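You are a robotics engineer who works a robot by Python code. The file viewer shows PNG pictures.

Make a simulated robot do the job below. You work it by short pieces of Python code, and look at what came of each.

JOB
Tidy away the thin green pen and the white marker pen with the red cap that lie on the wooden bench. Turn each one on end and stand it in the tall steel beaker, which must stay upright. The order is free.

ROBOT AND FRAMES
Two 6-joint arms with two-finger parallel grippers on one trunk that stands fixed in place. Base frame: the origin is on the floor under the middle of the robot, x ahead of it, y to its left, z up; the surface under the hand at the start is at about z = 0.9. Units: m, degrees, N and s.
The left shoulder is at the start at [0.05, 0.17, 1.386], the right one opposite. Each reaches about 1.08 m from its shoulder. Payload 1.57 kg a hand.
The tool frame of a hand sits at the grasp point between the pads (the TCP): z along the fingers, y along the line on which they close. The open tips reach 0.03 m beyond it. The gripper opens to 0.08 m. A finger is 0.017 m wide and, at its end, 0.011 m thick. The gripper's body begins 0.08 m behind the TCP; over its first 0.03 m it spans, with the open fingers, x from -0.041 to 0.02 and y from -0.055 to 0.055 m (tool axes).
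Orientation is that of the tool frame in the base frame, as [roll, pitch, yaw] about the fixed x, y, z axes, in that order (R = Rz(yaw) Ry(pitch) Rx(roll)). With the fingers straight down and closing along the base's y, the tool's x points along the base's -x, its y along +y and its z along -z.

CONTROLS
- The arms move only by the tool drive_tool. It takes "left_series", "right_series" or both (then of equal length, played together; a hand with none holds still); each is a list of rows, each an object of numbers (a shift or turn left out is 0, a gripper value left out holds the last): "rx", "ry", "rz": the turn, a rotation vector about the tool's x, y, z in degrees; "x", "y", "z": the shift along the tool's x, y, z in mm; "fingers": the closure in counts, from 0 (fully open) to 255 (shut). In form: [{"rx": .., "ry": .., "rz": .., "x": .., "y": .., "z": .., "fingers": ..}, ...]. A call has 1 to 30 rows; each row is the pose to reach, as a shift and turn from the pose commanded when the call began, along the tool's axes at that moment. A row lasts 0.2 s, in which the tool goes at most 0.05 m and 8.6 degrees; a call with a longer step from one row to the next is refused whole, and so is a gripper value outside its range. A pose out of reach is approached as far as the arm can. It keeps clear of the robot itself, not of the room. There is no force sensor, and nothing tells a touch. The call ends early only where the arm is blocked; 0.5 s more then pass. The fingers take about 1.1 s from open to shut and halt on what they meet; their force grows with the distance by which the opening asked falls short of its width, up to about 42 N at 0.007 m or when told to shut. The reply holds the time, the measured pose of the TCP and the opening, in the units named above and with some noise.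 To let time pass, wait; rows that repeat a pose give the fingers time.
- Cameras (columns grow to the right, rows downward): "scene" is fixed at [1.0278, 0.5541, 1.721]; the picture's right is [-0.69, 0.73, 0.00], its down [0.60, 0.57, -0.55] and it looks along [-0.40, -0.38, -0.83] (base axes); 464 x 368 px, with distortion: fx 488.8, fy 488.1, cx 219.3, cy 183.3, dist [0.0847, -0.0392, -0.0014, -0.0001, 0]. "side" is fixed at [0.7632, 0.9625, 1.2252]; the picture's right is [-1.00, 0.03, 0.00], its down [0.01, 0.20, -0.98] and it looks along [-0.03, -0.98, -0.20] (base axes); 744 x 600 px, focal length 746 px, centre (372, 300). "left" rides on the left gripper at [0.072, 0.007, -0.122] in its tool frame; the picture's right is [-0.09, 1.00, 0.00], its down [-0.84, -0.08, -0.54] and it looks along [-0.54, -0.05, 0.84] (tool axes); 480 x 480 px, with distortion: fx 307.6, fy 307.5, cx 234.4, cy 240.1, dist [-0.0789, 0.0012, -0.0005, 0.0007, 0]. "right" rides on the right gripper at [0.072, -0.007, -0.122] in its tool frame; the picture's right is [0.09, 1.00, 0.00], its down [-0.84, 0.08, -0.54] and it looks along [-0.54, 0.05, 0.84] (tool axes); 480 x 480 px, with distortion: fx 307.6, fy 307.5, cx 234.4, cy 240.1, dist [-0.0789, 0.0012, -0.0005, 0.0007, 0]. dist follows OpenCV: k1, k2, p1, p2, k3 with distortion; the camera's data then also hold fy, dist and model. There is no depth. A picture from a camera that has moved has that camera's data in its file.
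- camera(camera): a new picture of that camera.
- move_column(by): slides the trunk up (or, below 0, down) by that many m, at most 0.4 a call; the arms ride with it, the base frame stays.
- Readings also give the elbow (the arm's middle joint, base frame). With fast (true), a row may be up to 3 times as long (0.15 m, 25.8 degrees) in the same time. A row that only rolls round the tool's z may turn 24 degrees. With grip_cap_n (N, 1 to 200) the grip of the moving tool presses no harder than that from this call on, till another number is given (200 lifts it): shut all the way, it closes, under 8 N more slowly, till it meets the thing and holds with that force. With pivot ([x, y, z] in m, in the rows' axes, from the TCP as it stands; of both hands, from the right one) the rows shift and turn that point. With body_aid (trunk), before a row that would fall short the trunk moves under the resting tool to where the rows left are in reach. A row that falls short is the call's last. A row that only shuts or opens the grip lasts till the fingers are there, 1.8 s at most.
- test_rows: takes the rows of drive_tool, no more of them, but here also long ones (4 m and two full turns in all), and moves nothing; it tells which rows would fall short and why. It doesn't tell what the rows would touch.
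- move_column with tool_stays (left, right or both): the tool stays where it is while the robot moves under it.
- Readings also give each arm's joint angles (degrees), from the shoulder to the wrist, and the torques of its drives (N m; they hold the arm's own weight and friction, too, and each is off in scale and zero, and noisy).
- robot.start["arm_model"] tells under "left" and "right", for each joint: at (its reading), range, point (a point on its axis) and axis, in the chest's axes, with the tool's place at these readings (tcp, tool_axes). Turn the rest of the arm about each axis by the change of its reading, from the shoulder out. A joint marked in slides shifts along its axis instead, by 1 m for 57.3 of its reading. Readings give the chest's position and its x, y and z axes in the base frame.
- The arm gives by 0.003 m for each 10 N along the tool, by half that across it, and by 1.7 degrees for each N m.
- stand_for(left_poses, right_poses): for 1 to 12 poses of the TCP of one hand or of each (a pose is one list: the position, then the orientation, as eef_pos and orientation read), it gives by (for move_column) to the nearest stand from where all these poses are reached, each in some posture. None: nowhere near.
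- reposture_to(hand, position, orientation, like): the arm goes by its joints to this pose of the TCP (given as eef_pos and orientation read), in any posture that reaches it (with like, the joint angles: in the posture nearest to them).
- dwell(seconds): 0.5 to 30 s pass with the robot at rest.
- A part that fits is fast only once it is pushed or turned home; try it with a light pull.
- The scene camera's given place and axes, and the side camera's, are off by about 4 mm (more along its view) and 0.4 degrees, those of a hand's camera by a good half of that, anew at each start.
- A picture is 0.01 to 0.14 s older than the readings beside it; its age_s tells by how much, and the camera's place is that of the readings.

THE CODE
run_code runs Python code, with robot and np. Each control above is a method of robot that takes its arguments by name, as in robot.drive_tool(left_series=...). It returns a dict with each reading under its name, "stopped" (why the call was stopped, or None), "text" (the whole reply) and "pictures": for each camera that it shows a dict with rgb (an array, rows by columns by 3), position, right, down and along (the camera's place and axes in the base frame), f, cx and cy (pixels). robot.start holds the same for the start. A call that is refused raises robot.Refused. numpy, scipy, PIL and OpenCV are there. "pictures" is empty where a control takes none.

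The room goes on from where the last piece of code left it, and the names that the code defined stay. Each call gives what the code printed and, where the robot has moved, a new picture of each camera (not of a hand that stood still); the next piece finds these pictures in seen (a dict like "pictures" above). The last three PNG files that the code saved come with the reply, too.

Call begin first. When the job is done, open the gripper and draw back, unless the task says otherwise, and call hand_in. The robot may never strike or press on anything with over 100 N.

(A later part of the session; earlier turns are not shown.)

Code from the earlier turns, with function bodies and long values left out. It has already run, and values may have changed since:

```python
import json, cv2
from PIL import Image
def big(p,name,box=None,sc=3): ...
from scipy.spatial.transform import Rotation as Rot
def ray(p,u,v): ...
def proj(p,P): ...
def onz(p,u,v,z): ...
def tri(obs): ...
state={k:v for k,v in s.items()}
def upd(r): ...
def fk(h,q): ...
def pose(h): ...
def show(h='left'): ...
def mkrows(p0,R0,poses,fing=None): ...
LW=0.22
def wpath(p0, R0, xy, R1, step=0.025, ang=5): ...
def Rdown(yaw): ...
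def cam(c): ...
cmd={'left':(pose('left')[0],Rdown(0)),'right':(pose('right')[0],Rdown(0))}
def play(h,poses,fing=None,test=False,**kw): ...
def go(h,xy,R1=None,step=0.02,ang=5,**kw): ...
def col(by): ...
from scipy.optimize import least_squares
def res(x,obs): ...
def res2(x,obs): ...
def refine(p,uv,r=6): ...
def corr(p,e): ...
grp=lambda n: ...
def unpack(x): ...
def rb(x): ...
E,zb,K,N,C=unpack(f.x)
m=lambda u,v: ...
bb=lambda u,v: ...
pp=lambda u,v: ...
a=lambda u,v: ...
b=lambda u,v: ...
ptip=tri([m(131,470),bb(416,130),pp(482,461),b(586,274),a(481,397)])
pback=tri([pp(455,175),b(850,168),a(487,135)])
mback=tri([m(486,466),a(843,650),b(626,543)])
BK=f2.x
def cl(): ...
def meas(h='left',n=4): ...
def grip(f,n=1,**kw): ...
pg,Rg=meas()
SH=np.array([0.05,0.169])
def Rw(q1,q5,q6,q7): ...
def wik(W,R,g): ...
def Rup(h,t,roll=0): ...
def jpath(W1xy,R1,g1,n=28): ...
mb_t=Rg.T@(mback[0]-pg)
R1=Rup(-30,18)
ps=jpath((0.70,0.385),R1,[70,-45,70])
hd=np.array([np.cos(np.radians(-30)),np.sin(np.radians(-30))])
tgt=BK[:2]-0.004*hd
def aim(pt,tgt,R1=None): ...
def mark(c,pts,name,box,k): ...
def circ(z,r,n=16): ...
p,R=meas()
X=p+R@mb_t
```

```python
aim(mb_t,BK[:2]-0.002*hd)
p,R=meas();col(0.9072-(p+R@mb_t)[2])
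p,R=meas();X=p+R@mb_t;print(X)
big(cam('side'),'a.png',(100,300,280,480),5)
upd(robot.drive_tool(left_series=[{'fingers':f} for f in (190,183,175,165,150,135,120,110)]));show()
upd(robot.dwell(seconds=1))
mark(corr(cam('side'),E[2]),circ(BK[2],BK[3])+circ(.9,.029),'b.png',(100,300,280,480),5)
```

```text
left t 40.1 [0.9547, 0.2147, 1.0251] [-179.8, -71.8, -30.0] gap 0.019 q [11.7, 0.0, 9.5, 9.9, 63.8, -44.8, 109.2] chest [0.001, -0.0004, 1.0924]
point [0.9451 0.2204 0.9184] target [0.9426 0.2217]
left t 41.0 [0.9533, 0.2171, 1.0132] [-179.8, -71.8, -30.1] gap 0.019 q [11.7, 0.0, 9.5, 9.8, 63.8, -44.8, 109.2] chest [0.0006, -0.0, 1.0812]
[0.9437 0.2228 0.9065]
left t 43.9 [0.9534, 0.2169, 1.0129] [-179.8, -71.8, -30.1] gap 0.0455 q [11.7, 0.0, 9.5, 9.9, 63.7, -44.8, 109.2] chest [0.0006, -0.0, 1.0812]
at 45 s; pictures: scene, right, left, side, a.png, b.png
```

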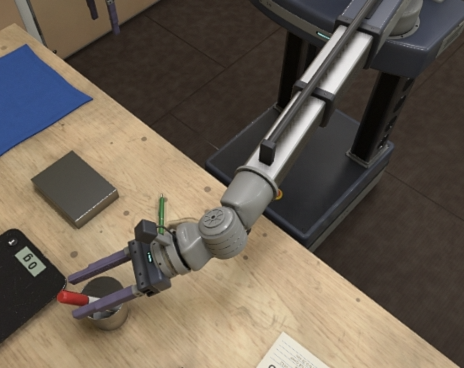

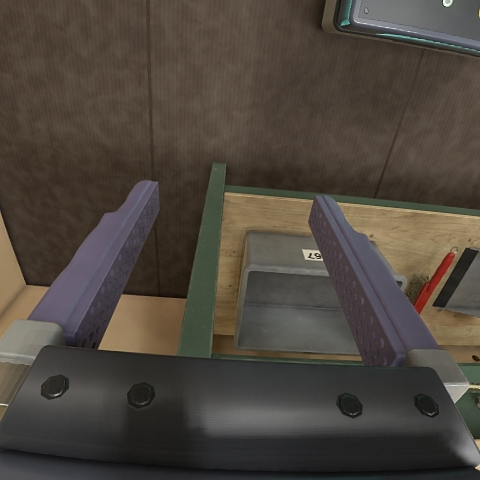

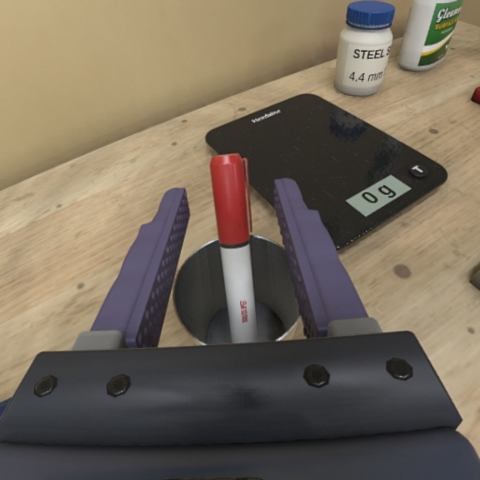

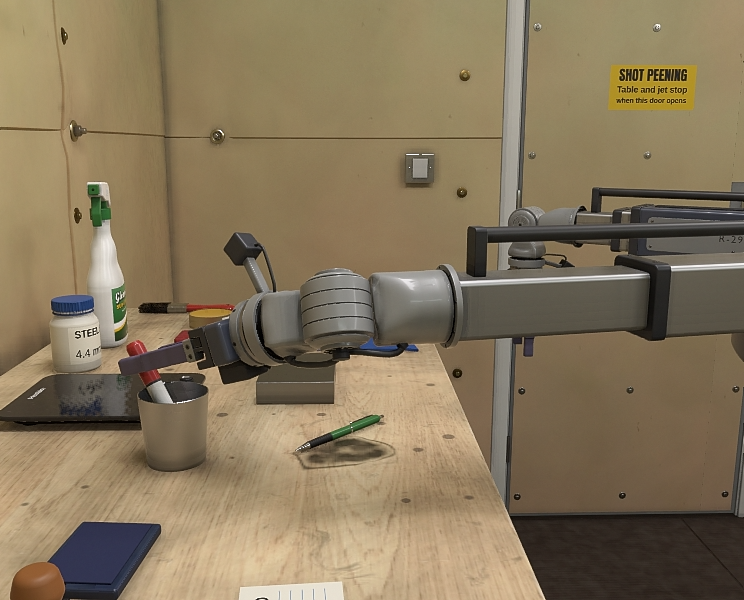

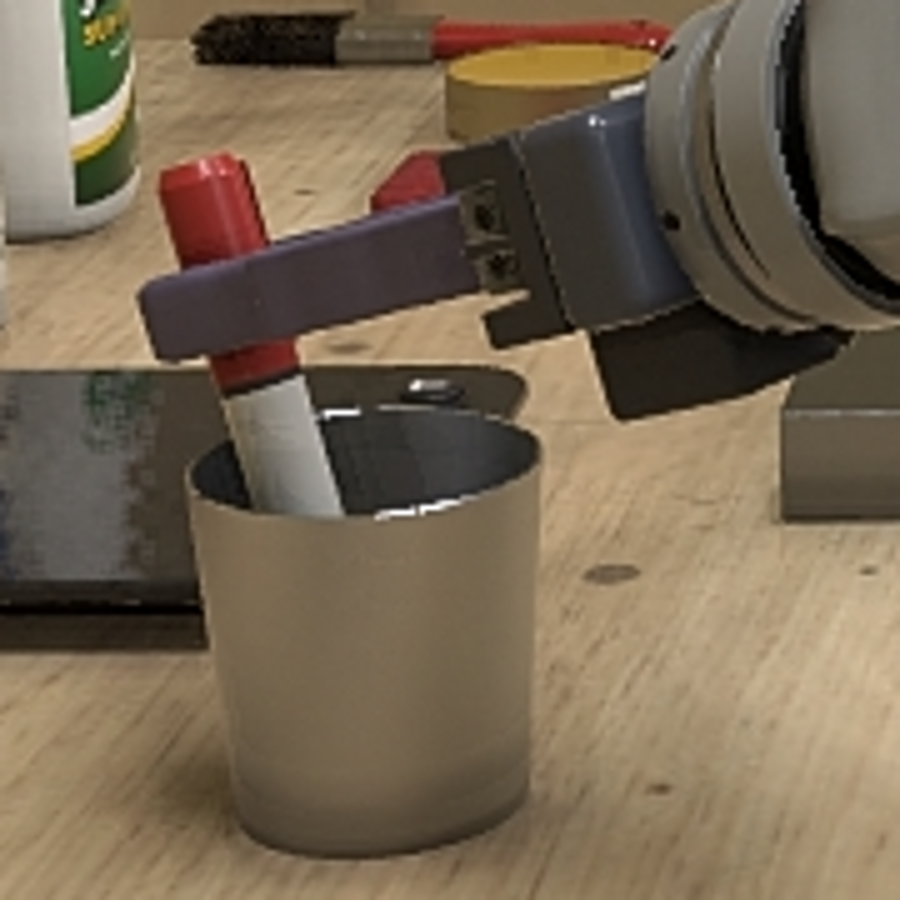

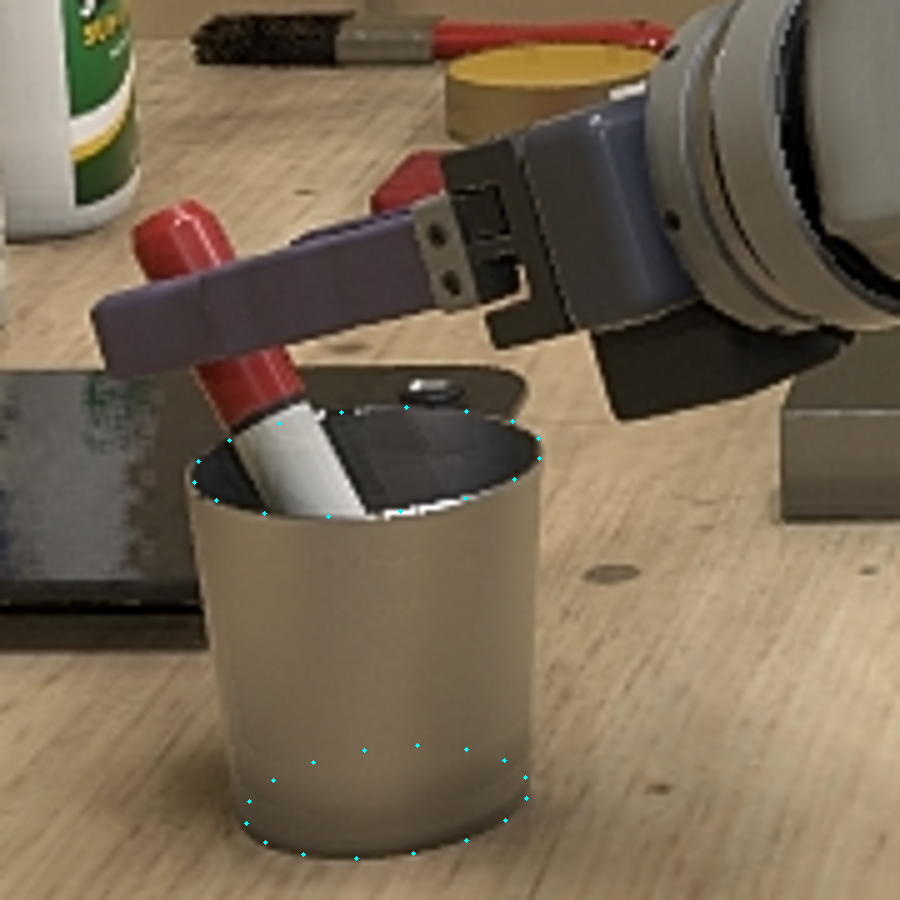

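```python
col(0.17)
dp=ptip[0]-pback[0];dp[2]=0;dp/=np.linalg.norm(dp)
Gp=ptip[0]-dp*0.110;print(Gp)
ps=jpath(Gp[:2]+[.001,.002],Rdown(45.8),[0,-90,48])
print('lowest tip',min((p+R@[0,0,.03])[2] for p,R in ps))
print(play('left',ps,fing=150));show()
p,R=meas();col(0.965-p[2])
p,R=meas();print(p,p+R[:,2]*.03)
c=cl();mark(c,[ptip[0],pback[0],Gp],'a.png',(120,90,360,330),4)
```

```text
left t 47.3 [0.9546, 0.2161, 1.1835] [-179.8, -71.8, -30.3] gap 0.0455 q [11.7, 0.0, 9.5, 9.9, 63.9, -44.8, 109.1] chest [0.0017, -0.0002, 1.2509]
[0.744  0.1312 0.9039]
[ 64.0359 -44.8966 109.032 ] [  0.     -90.      48.7464]
lowest tip 1.001322123376749
True
left t 53.4 [0.7425, 0.1318, 1.0327] [180.0, -0.1, -134.2] gap 0.0325 q [-3.0, 0.0, 8.3, 8.6, 0.1, -90.1, 48.7] chest [0.0007, -0.0001, 1.2528]
left t 54.7 [0.7431, 0.1327, 0.9644] [180.0, -0.1, -134.1] gap 0.0325 q [-3.0, 0.0, 8.3, 8.6, 0.1, -90.1, 48.8] chest [0.0002, -0.0002, 1.1843]
[0.7431 0.1327 0.9644] [0.7431 0.1327 0.9344]
at 55 s; pictures: scene, right, left, side, a.png
```

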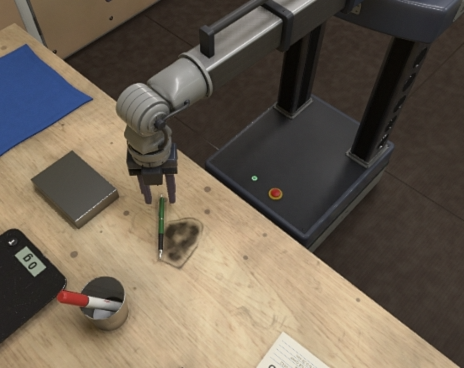

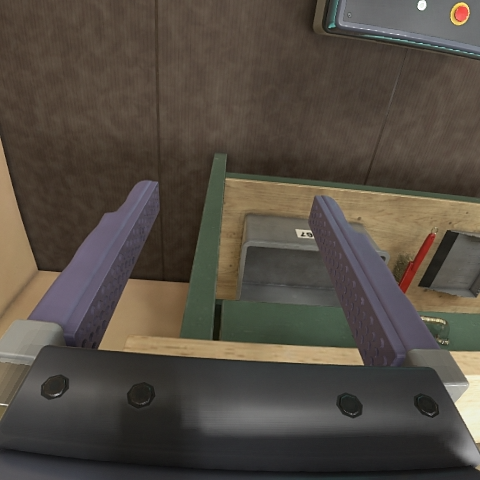

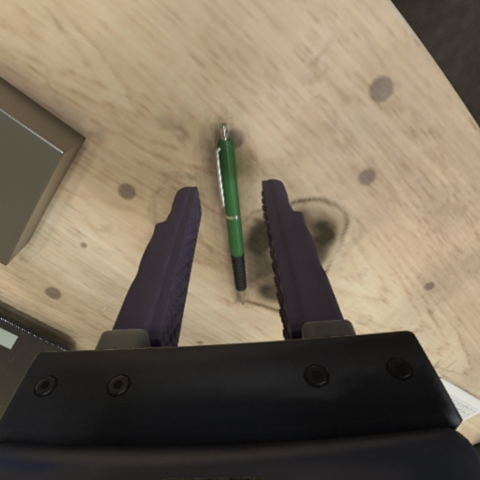

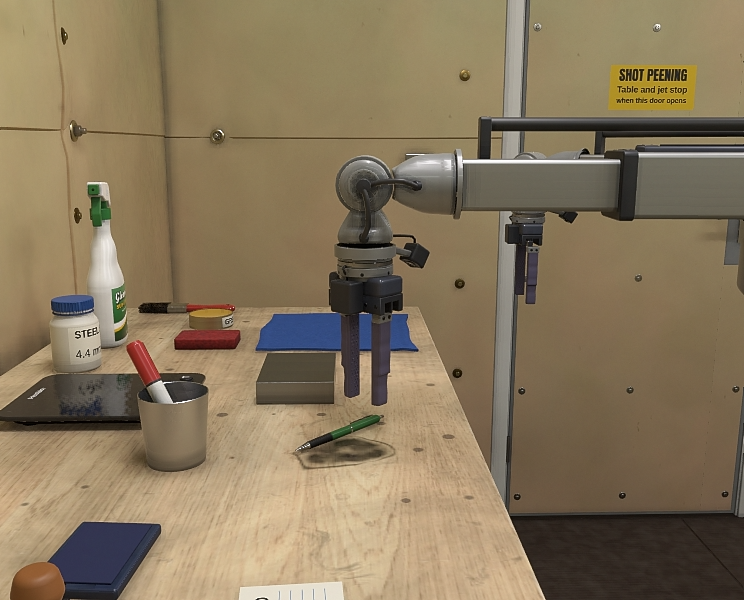

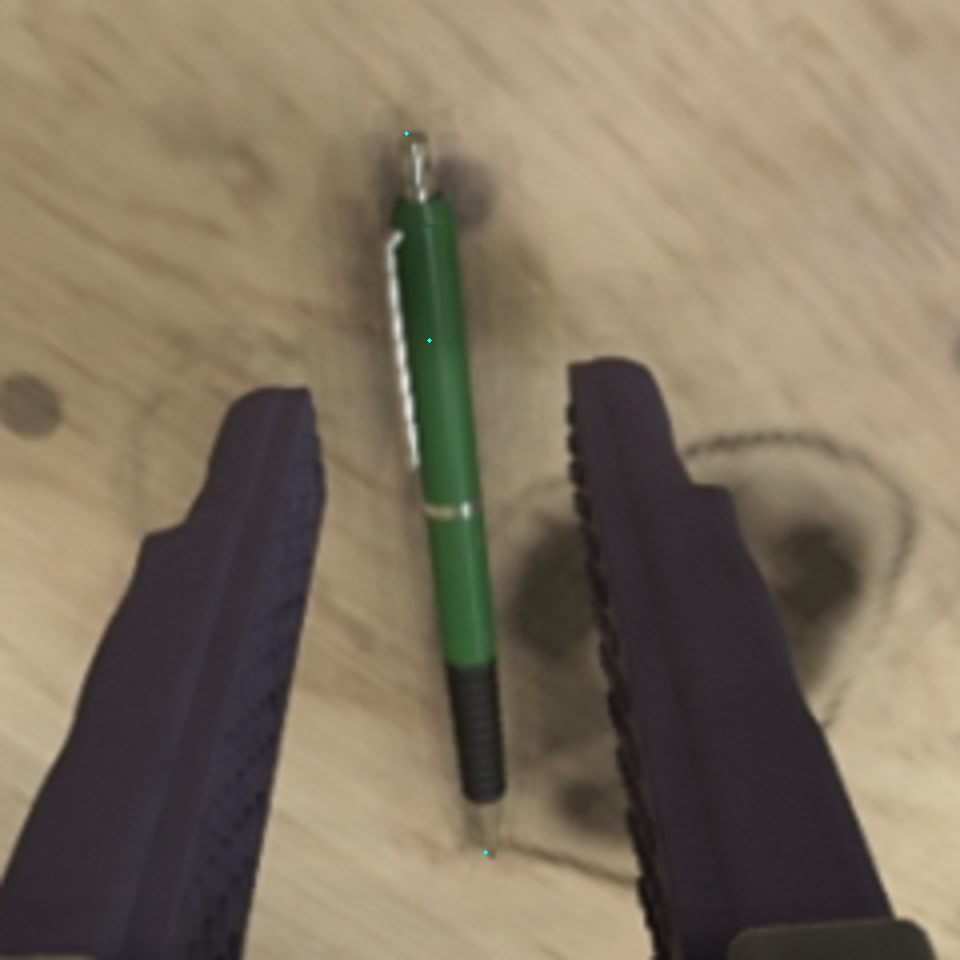

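```python
col(-0.027)
p,R=meas();col(0.9317-p[2])
p,R=meas();print(p,p+R[:,2]*.03, 'lateral',R.T@(Gp-p))
big(cam('side'),'a.png',(320,390,410,460),10)
```

```text
left t 55.7 [0.7436, 0.132, 0.9371] [180.0, -0.1, -134.1] gap 0.0325 q [-3.0, 0.0, 8.3, 8.6, 0.1, -90.1, 48.8] chest [-0.0, -0.0008, 1.1567]
left t 56.6 [0.7429, 0.1321, 0.9318] [180.0, -0.1, -134.1] gap 0.0325 q [-3.0, 0.0, 8.3, 8.6, 0.1, -90.1, 48.8] chest [0.0003, -0.0002, 1.1512]
[0.7429 0.1321 0.9318] [0.7429 0.1321 0.9018] lateral [-0.0002 -0.0014  0.0279]
at 57 s; pictures: scene, right, left, side, a.png
```

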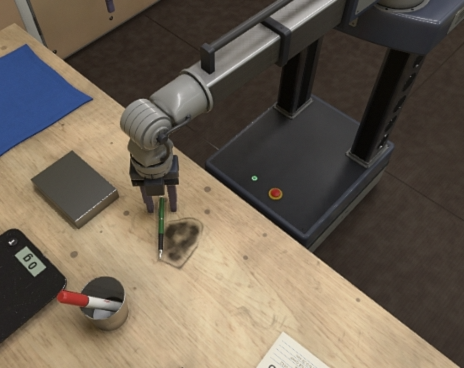

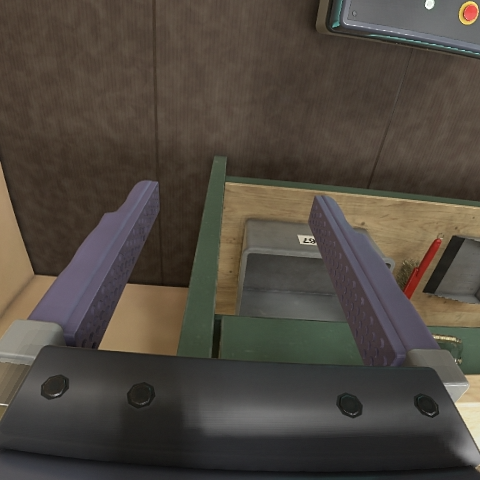

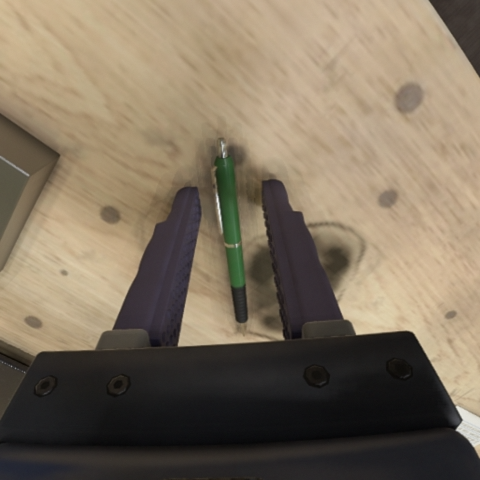

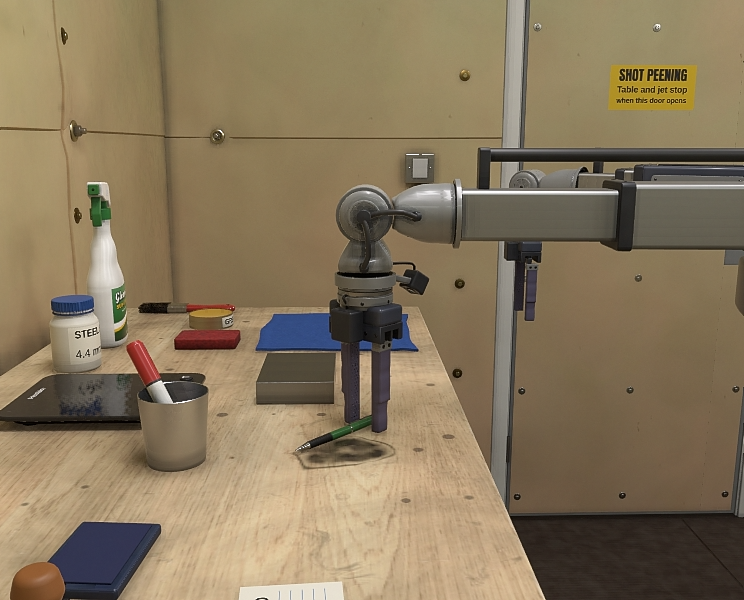

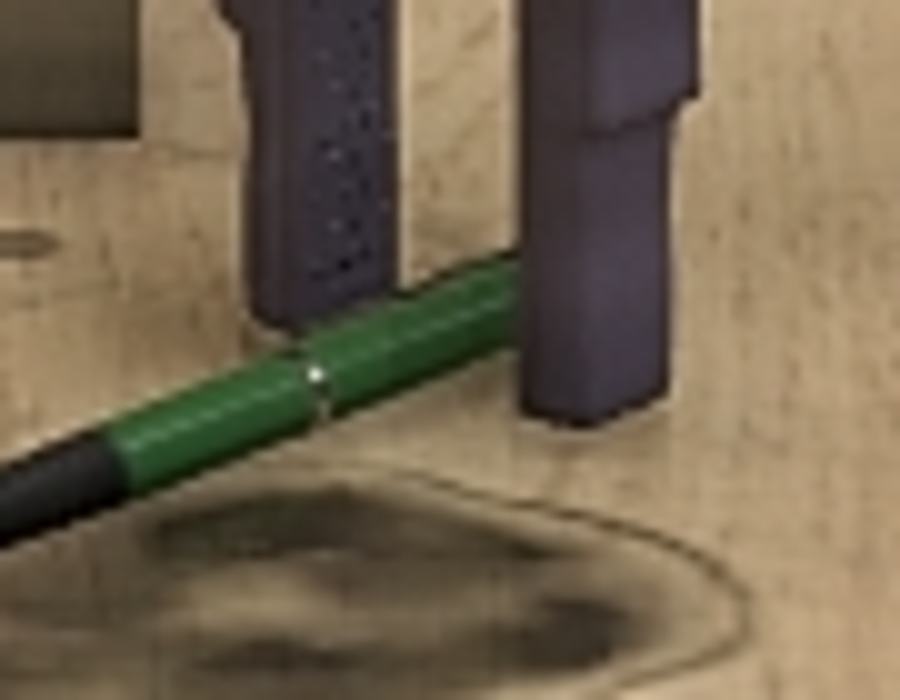

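```python
col(-0.0008)
grip(255,grip_cap_n=15)
upd(robot.dwell(seconds=0.5));show()
pg,Rg=meas();print(pg)
col(0.03)
big(cam('side'),'a.png',(280,360,410,460),8)
```

```text
left t 57.0 [0.7428, 0.1322, 0.9318] [180.0, -0.1, -134.1] gap 0.0325 q [-3.0, 0.0, 8.3, 8.6, 0.1, -90.1, 48.8] chest [0.0003, -0.0002, 1.1512]
left t 59.5 [0.7438, 0.1324, 0.9311] [179.9, -0.1, -134.2] gap 0.0112 q [-3.1, 0.0, 8.3, 8.6, 0.0, -90.2, 48.8] chest [0.0021, -0.0002, 1.1525]
left t 60.0 [0.7439, 0.1323, 0.9311] [179.9, -0.1, -134.2] gap 0.0112 q [-3.1, 0.0, 8.3, 8.6, 0.0, -90.2, 48.8] chest [0.002, -0.0002, 1.1525]
[0.7439 0.1323 0.9311]
left t 61.0 [0.7448, 0.1327, 0.961] [179.9, -0.1, -134.2] gap 0.0112 q [-3.1, 0.0, 8.3, 8.6, 0.0, -90.2, 48.8] chest [0.0011, -0.0001, 1.1802]
at 61 s; pictures: scene, right, left, side, a.png
```

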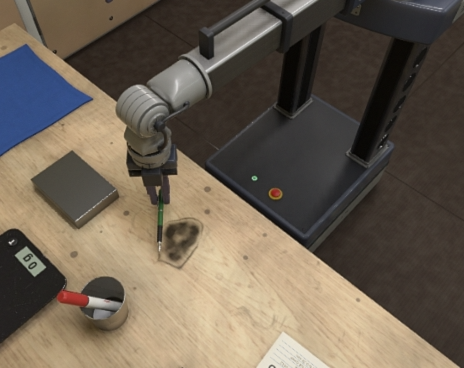

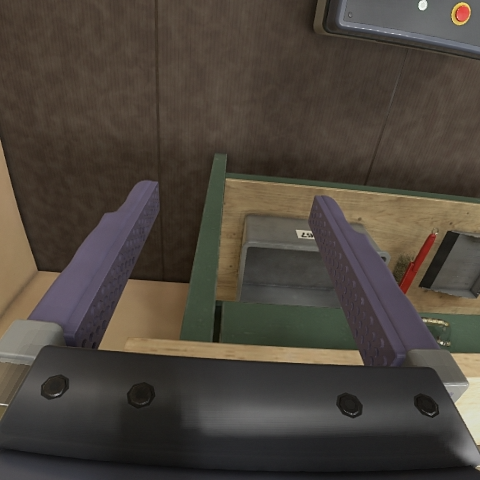

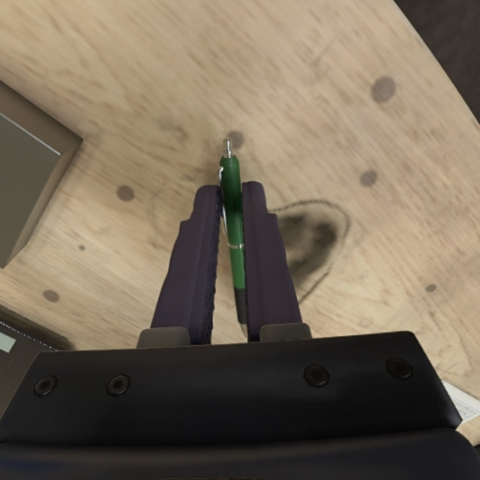

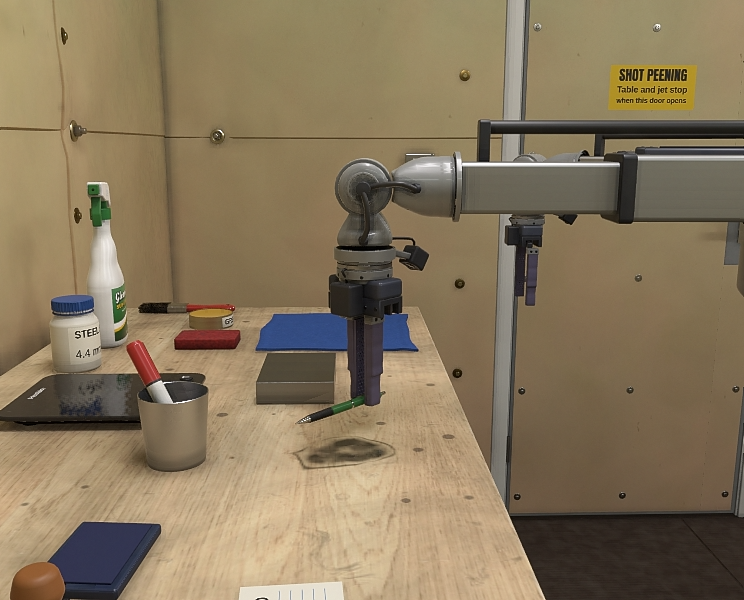

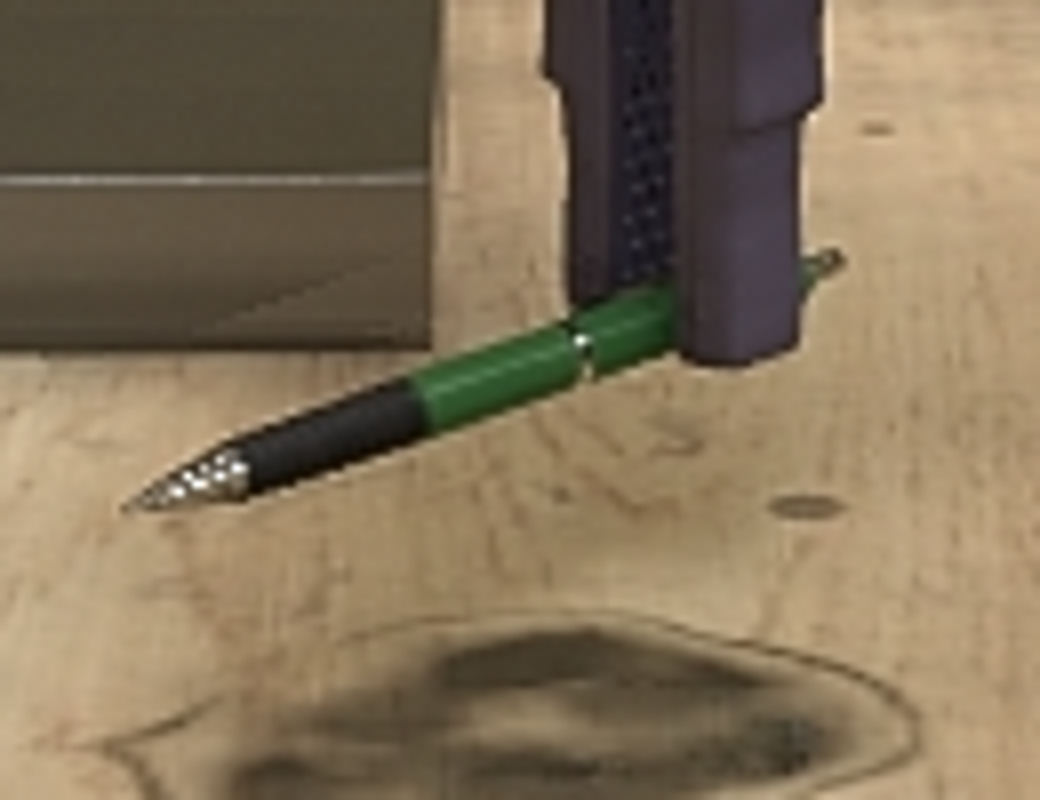

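```python
pt_t=Rg.T@(ptip[0]-pg);pt_t[1]=0.001;print('pen tip in tool',pt_t)
col(0.085)
R1=Rup(-30,15)
ps=jpath((0.70,0.36),R1,[70,-45,100])
print('lowest',min((p+R@pt_t)[2] for p,R in ps))
print(play('left',ps));show()
p,R=meas();X=p+R@pt_t;print(X)
cs=corr(cam('side'),E[2]);cc=corr(cam('scene'),E[1])
mark(cs,[X],'a.png',(110,150,270,420),4)
mark(cc,[X],'b.png',(40,200,190,345),7)
```

```text
pen tip in tool [-0.1093  0.001   0.027 ]
left t 62.6 [0.7439, 0.1336, 1.0444] [179.9, -0.1, -134.2] gap 0.0112 q [-3.0, 0.0, 8.3, 8.6, 0.0, -90.2, 48.8] chest [0.0007, 0.0016, 1.2651]
[ -0.     -90.      48.7464] [ 69.6875 -48.2084 103.8573]
lowest 1.01303072501138
True
left t 68.6 [0.8825, 0.2548, 1.2086] [179.4, -74.8, -29.4] gap 0.0112 q [16.4, 0.0, 7.8, 8.1, 69.5, -48.3, 104.1] chest [0.0008, -0.0006, 1.2665]
[0.8796 0.255  1.096 ]
at 69 s; pictures: scene, right, left, side, a.png, b.png
```

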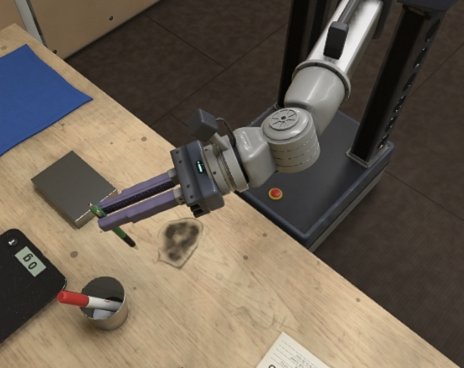

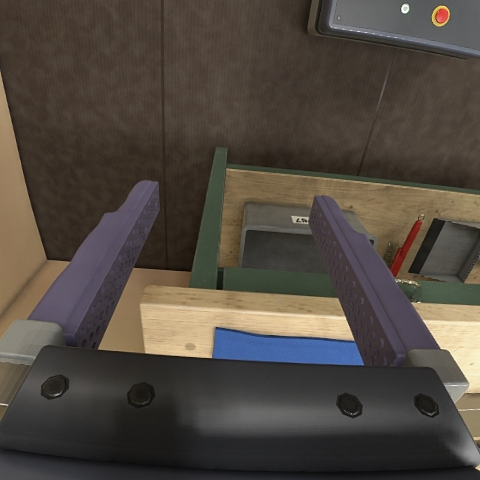

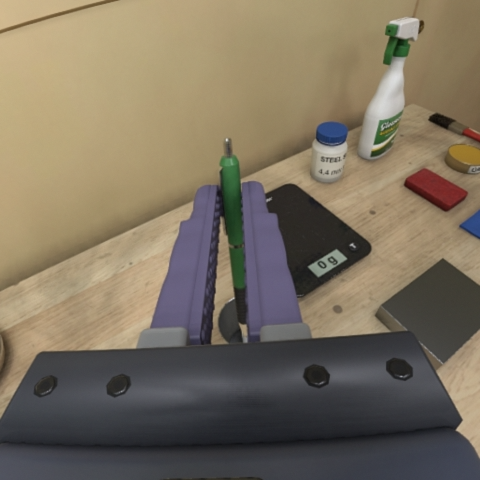

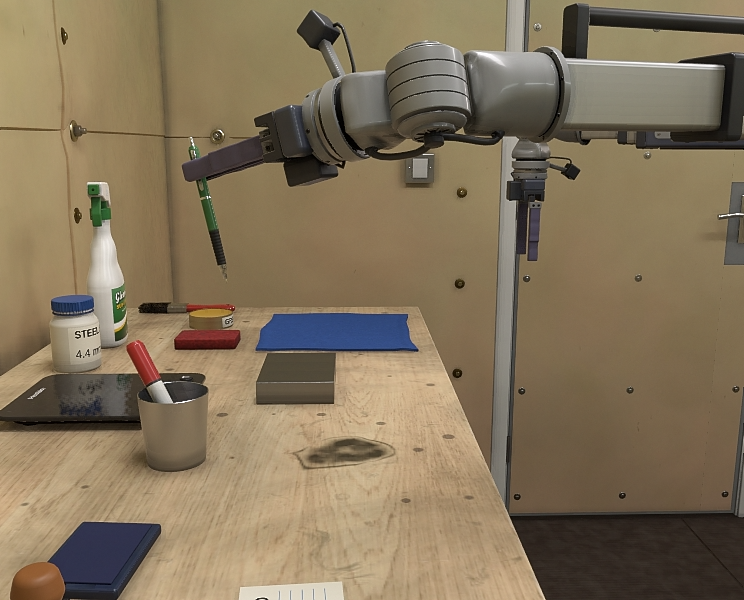

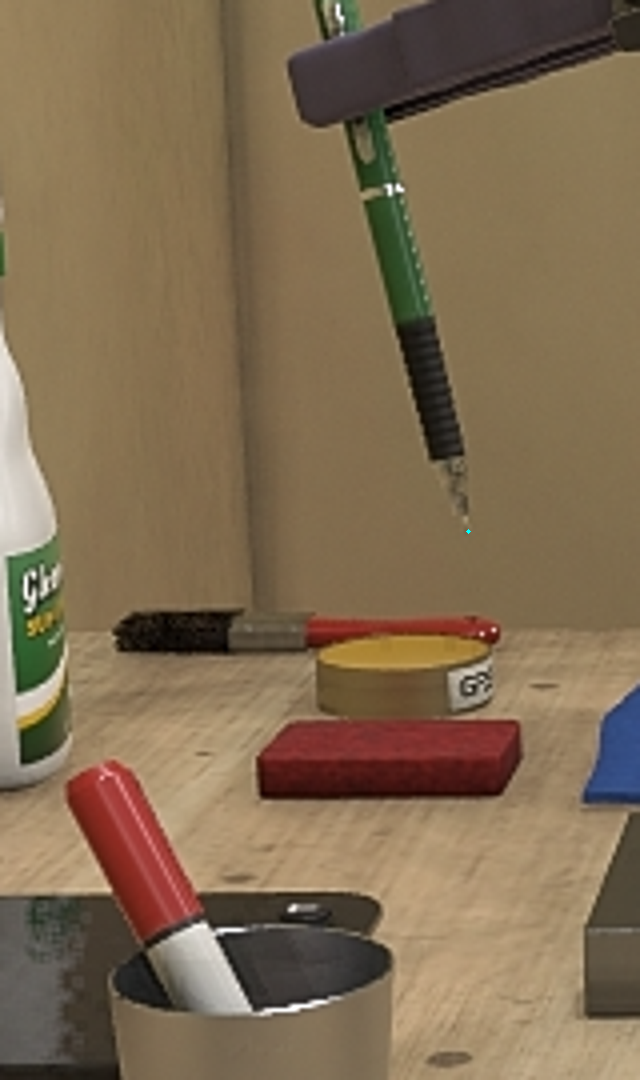

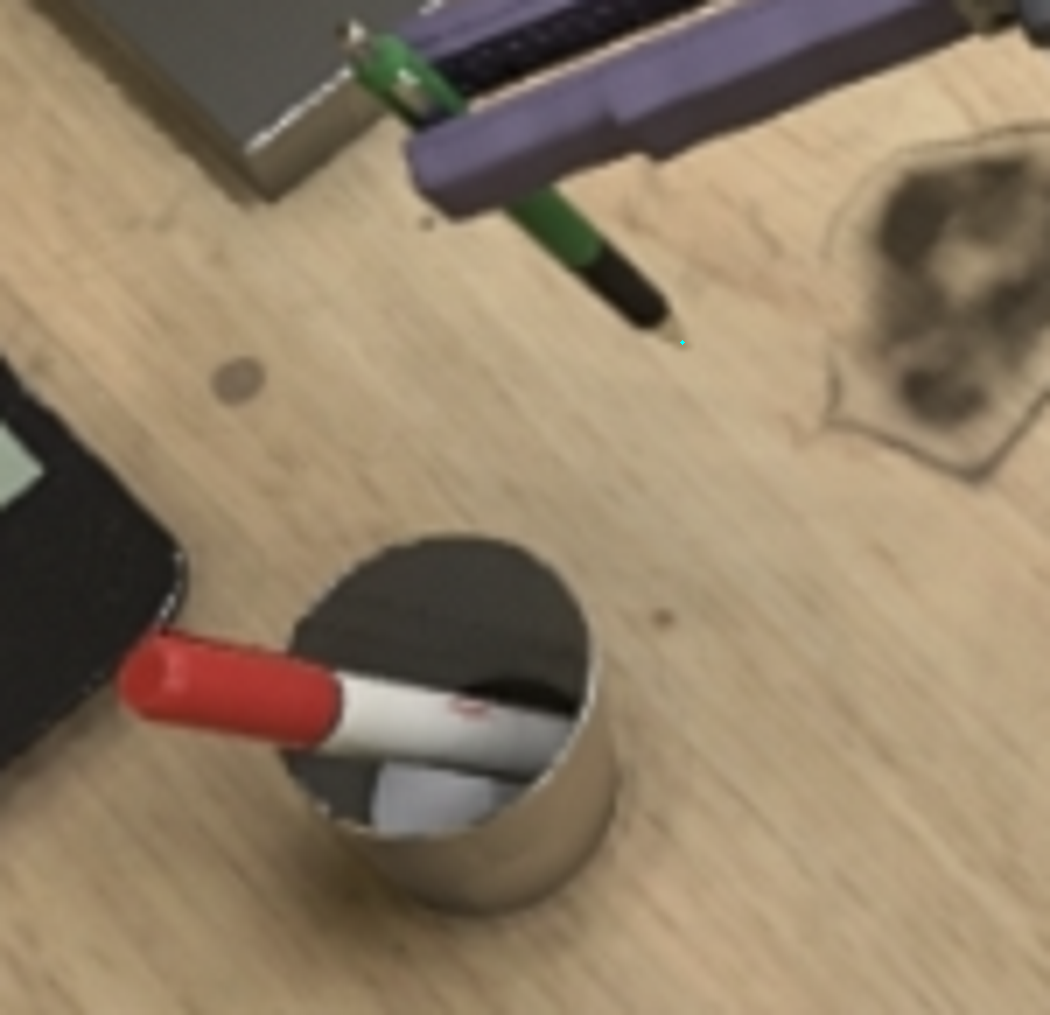

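```python
S_=lambda u,v:(cs,110+u/4-.5,150+v/4-.5);C_=lambda u,v:(cc,40+u/7-.5,200+v/7-.5)
top=tri([S_(97,771),C_(148,679)]);print(top)
# axis: intersect the two image planes through the marker's centre line
def plane(o1,o2):
    o,r1=ray(*o1);_,r2=ray(*o2);n=np.cross(r1,r2);return n/np.linalg.norm(n),o
n1,o1=plane(S_(100,775),S_(214,1005));n2,o2=plane(C_(160,676),C_(540,744))
ax=np.cross(n1,n2);ax/=np.linalg.norm(ax);ax*=np.sign(ax[2]);print(ax,'lean',np.degrees(np.arccos(ax[2])),'head',np.degrees(np.arctan2(ax[1],ax[0])))
lt=np.array([-hd[1],hd[0]])
loc=lambda X:np.array([(X[:2]-BK[:2])@hd,(X[:2]-BK[:2])@lt,X[2]])
mtop=top[0];mbot=mtop-ax*.1353;print(loc(mtop),loc(mbot))
def dseg(X):
    t=np.clip((X-mbot)@ax,0,.1353);return np.linalg.norm(X-mbot-t*ax)-.0097
def clear(h0,l0,R,z=.904):
    tip=np.r_[BK[:2]+h0*hd+l0*lt,z];p=tip-R@pt_t
    dpen=1;dw=1;df=1
    for dz in np.arange(0,.13,.005):
        for sx in np.linspace(0,.14,29):
            X=tip+R[:,0]*sx+[0,0,dz];dpen=min(dpen,dseg(X)-.005)
            if X[2]<.976:dw=min(dw,.028+(X[2]-.903)/.072*.006-np.linalg.norm(X[:2]-BK[:2])-.005)
        for x in(-.0085,0,.0085):
            for y in np.linspace(-.026,.026,27):
                for zz in(.03,.02,.01,0): df=min(df,dseg(p+R@[x,y,zz]+[0,0,dz]))
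    return np.round([dpen,dw,df],4)
for t,ro in[(15,0),(15,-3),(15,3),(12,0)]:
    for h0,l0 in[(-.010,.0185),(-.008,.019),(-.010,-.0185)]:
        print(t,ro,h0,l0,clear(h0,l0,Rup(-30,t,ro)))
```

```text
(array([0.9896, 0.1965, 1.0216]), [0.0008, 0.0008])
[ 0.4228 -0.1342  0.8962] lean 26.332467766307484 head -17.611106643347487
[0.0512 0.0017 1.0216] [-0.0074 -0.0111  0.9004]
15 0 -0.01 0.0185 [0.0133 0.0021 0.0102]
15 0 -0.008 0.019 [0.0129 0.0025 0.0084]
15 0 -0.01 -0.0185 [-0.0062  0.0021  0.0102]
15 -3 -0.01 0.0185 [0.0148 0.0021 0.0104]
15 -3 -0.008 0.019 [0.0148 0.0025 0.0086]
15 -3 -0.01 -0.0185 [-0.0062  0.0021  0.01  ]
15 3 -0.01 0.0185 [0.0109 0.0021 0.01  ]
15 3 -0.008 0.019 [0.0101 0.0025 0.0082]
15 3 -0.01 -0.0185 [-0.0062  0.0021  0.0104]
12 0 -0.01 0.0185 [0.0141 0.0021 0.0154]
12 0 -0.008 0.019 [0.0138 0.0025 0.0136]
12 0 -0.01 -0.0185 [-0.0062  0.0021  0.0153]
at 69 s; pictures: none, as the robot has not moved
```

```python
mbot=np.r_[BK[:2]-.020*hd,.907];ax=(mtop-mbot)/np.linalg.norm(mtop-mbot);print(np.linalg.norm(mtop-mbot),np.degrees(np.arccos(ax[2])))
print(clear(-.009,.0185,Rup(-30,15)))
tgt=BK[:2]-.009*hd+.0185*lt
aim(pt_t,tgt)
p,R=meas();col(0.99-(p+R@pt_t)[2])
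p,R=meas();print(loc(p+R@pt_t))
if np.linalg.norm((p+R@pt_t)[:2]-tgt)>.002: aim(pt_t,tgt)
col(-0.025)
p,R=meas();X=p+R@pt_t;print(loc(X))
cs=corr(cam('side'),E[2]);cc=corr(cam('scene'),E[1])
mark(cs,[X,mbot,mtop],'a.png',(100,260,280,480),4)
mark(cc,[X,mbot,mtop],'b.png',(40,240,160,345),8)
```

```text
0.13496269274708783 31.870176820051757
[0.0033 0.0025 0.0057]
left t 70.3 [0.9498, 0.2393, 1.2084] [179.6, -74.8, -29.7] gap 0.0112 q [13.8, 0.0, 9.5, 9.8, 68.7, -45.9, 105.3] chest [0.0008, -0.0007, 1.2665]
point [0.9469 0.2396 1.0958] target [0.9458 0.2412]
left t 72.1 [0.9505, 0.2396, 1.1022] [179.6, -74.8, -29.6] gap 0.0112 q [13.8, 0.0, 9.5, 9.8, 68.8, -45.8, 105.2] chest [-0.0005, 0.0007, 1.1609]
[-0.0068  0.0183  0.9896]
left t 72.7 [0.9488, 0.2398, 1.1023] [179.6, -74.8, -29.6] gap 0.0112 q [13.9, 0.0, 9.5, 9.8, 68.8, -46.0, 105.2] chest [-0.0004, 0.0007, 1.1608]
point [0.9459 0.2401 0.9897] target [0.9458 0.2412]
left t 73.8 [0.9482, 0.2402, 1.0786] [179.6, -74.9, -29.6] gap 0.0112 q [13.9, 0.0, 9.5, 9.8, 69.0, -46.0, 105.1] chest [0.0003, -0.0003, 1.134]
[-0.0089  0.0177  0.966 ]
at 74 s; pictures: scene, right, left, side, a.png, b.png
```

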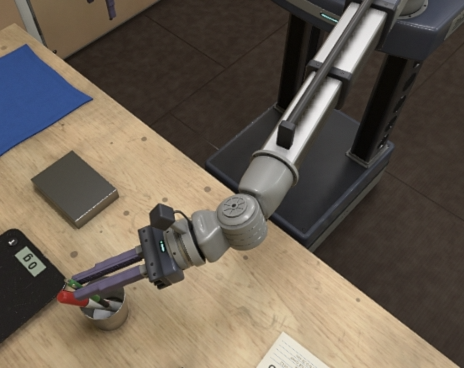

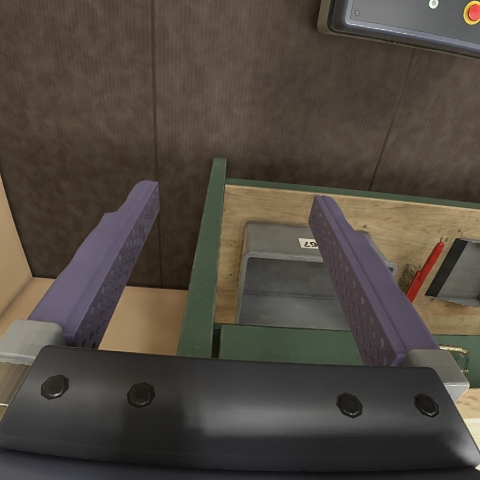

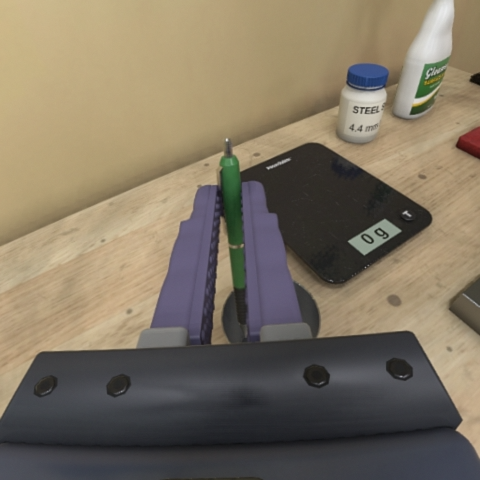

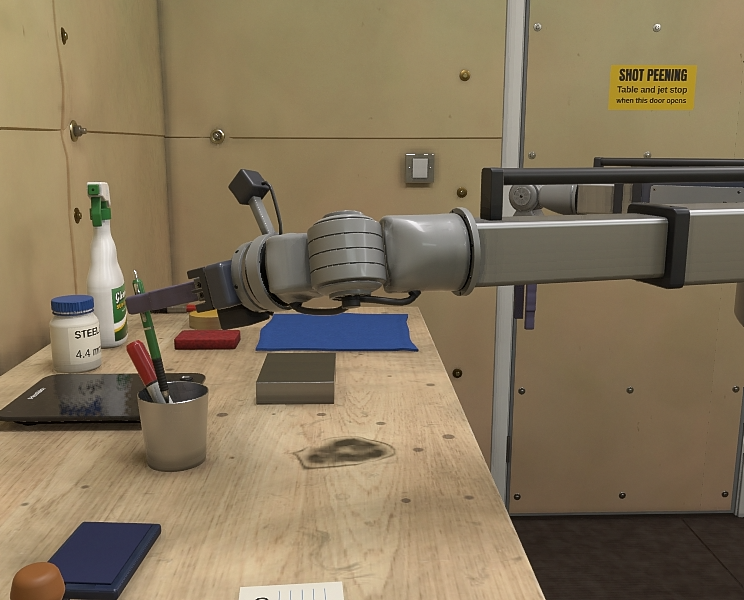

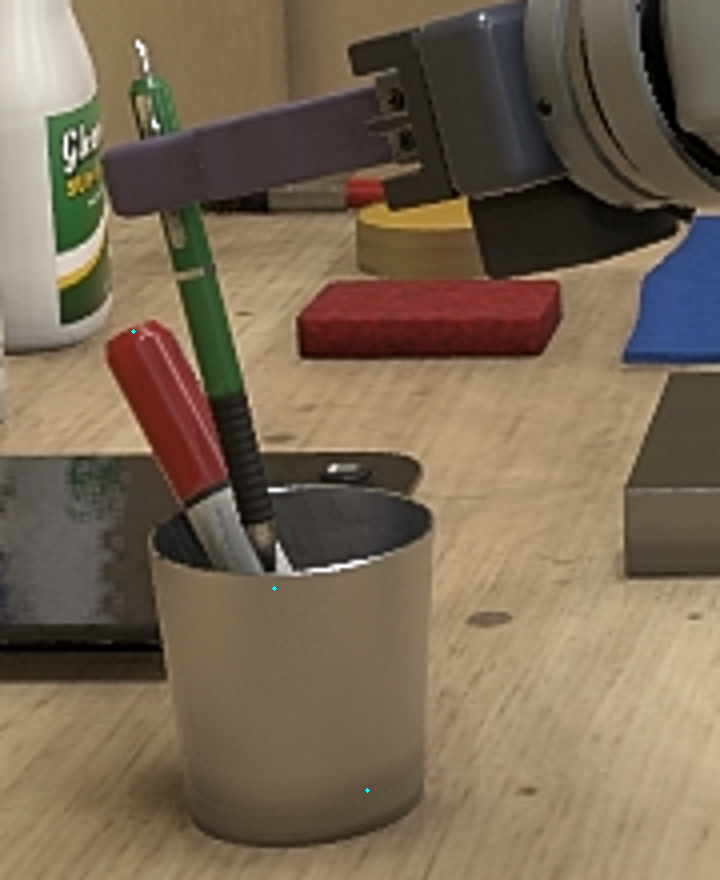

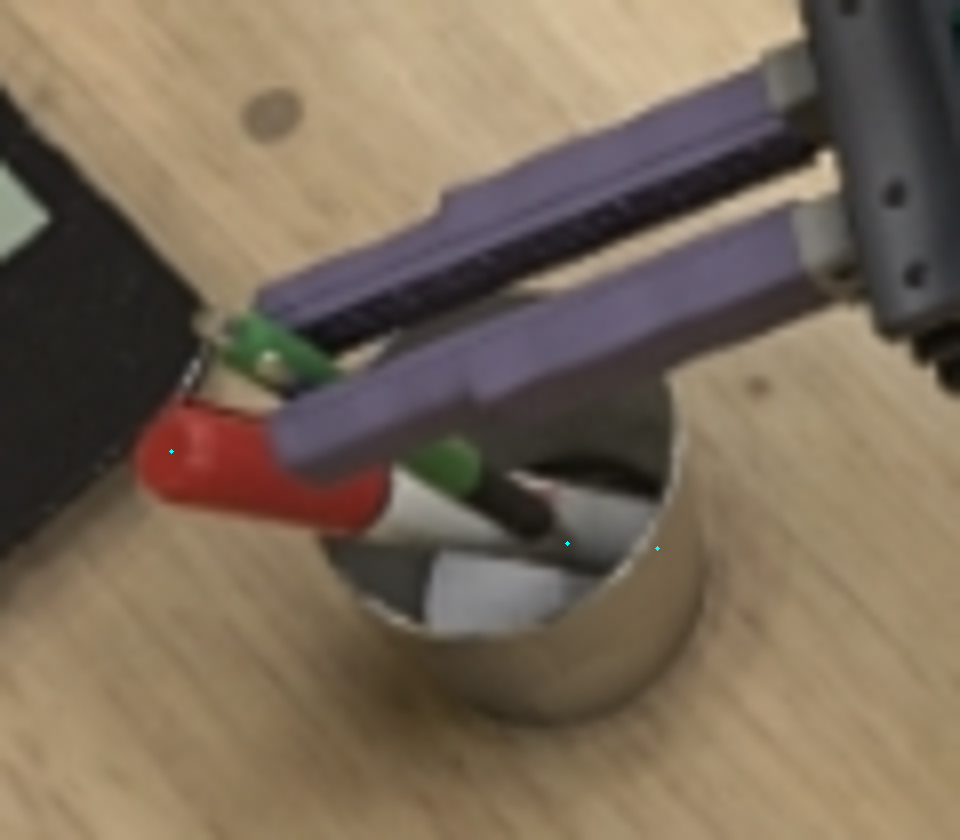

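```python
col(-0.04)
p,R=meas();X=p+R@pt_t;print(loc(X))
big(cam('side'),'c.png',(100,280,280,480),4)
col(0.9045-X[2])
p,R=meas();X=p+R@pt_t;print(loc(X))
cs=corr(cam('side'),E[2]);cc=corr(cam('scene'),E[1])
mark(cs,[X,mtop]+circ(BK[2],BK[3]),'a.png',(100,300,280,480),5)
mark(cc,[X,mtop],'b.png',(40,240,160,345),8)
```

```text
left t 74.7 [0.9487, 0.2404, 1.0369] [179.5, -75.1, -29.7] gap 0.0112 q [13.9, 0.0, 9.5, 9.7, 69.0, -45.9, 105.0] chest [0.0012, -0.0006, 1.0944]
[-0.0081  0.018   0.9243]
left t 75.7 [0.9489, 0.2399, 1.0184] [179.6, -74.9, -29.6] gap 0.0112 q [13.9, 0.0, 9.5, 9.8, 68.8, -46.0, 105.2] chest [0.0006, -0.0001, 1.0758]
[-0.0081  0.0177  0.9058]
at 76 s; pictures: scene, right, left, side, c.png, a.png, b.png
```

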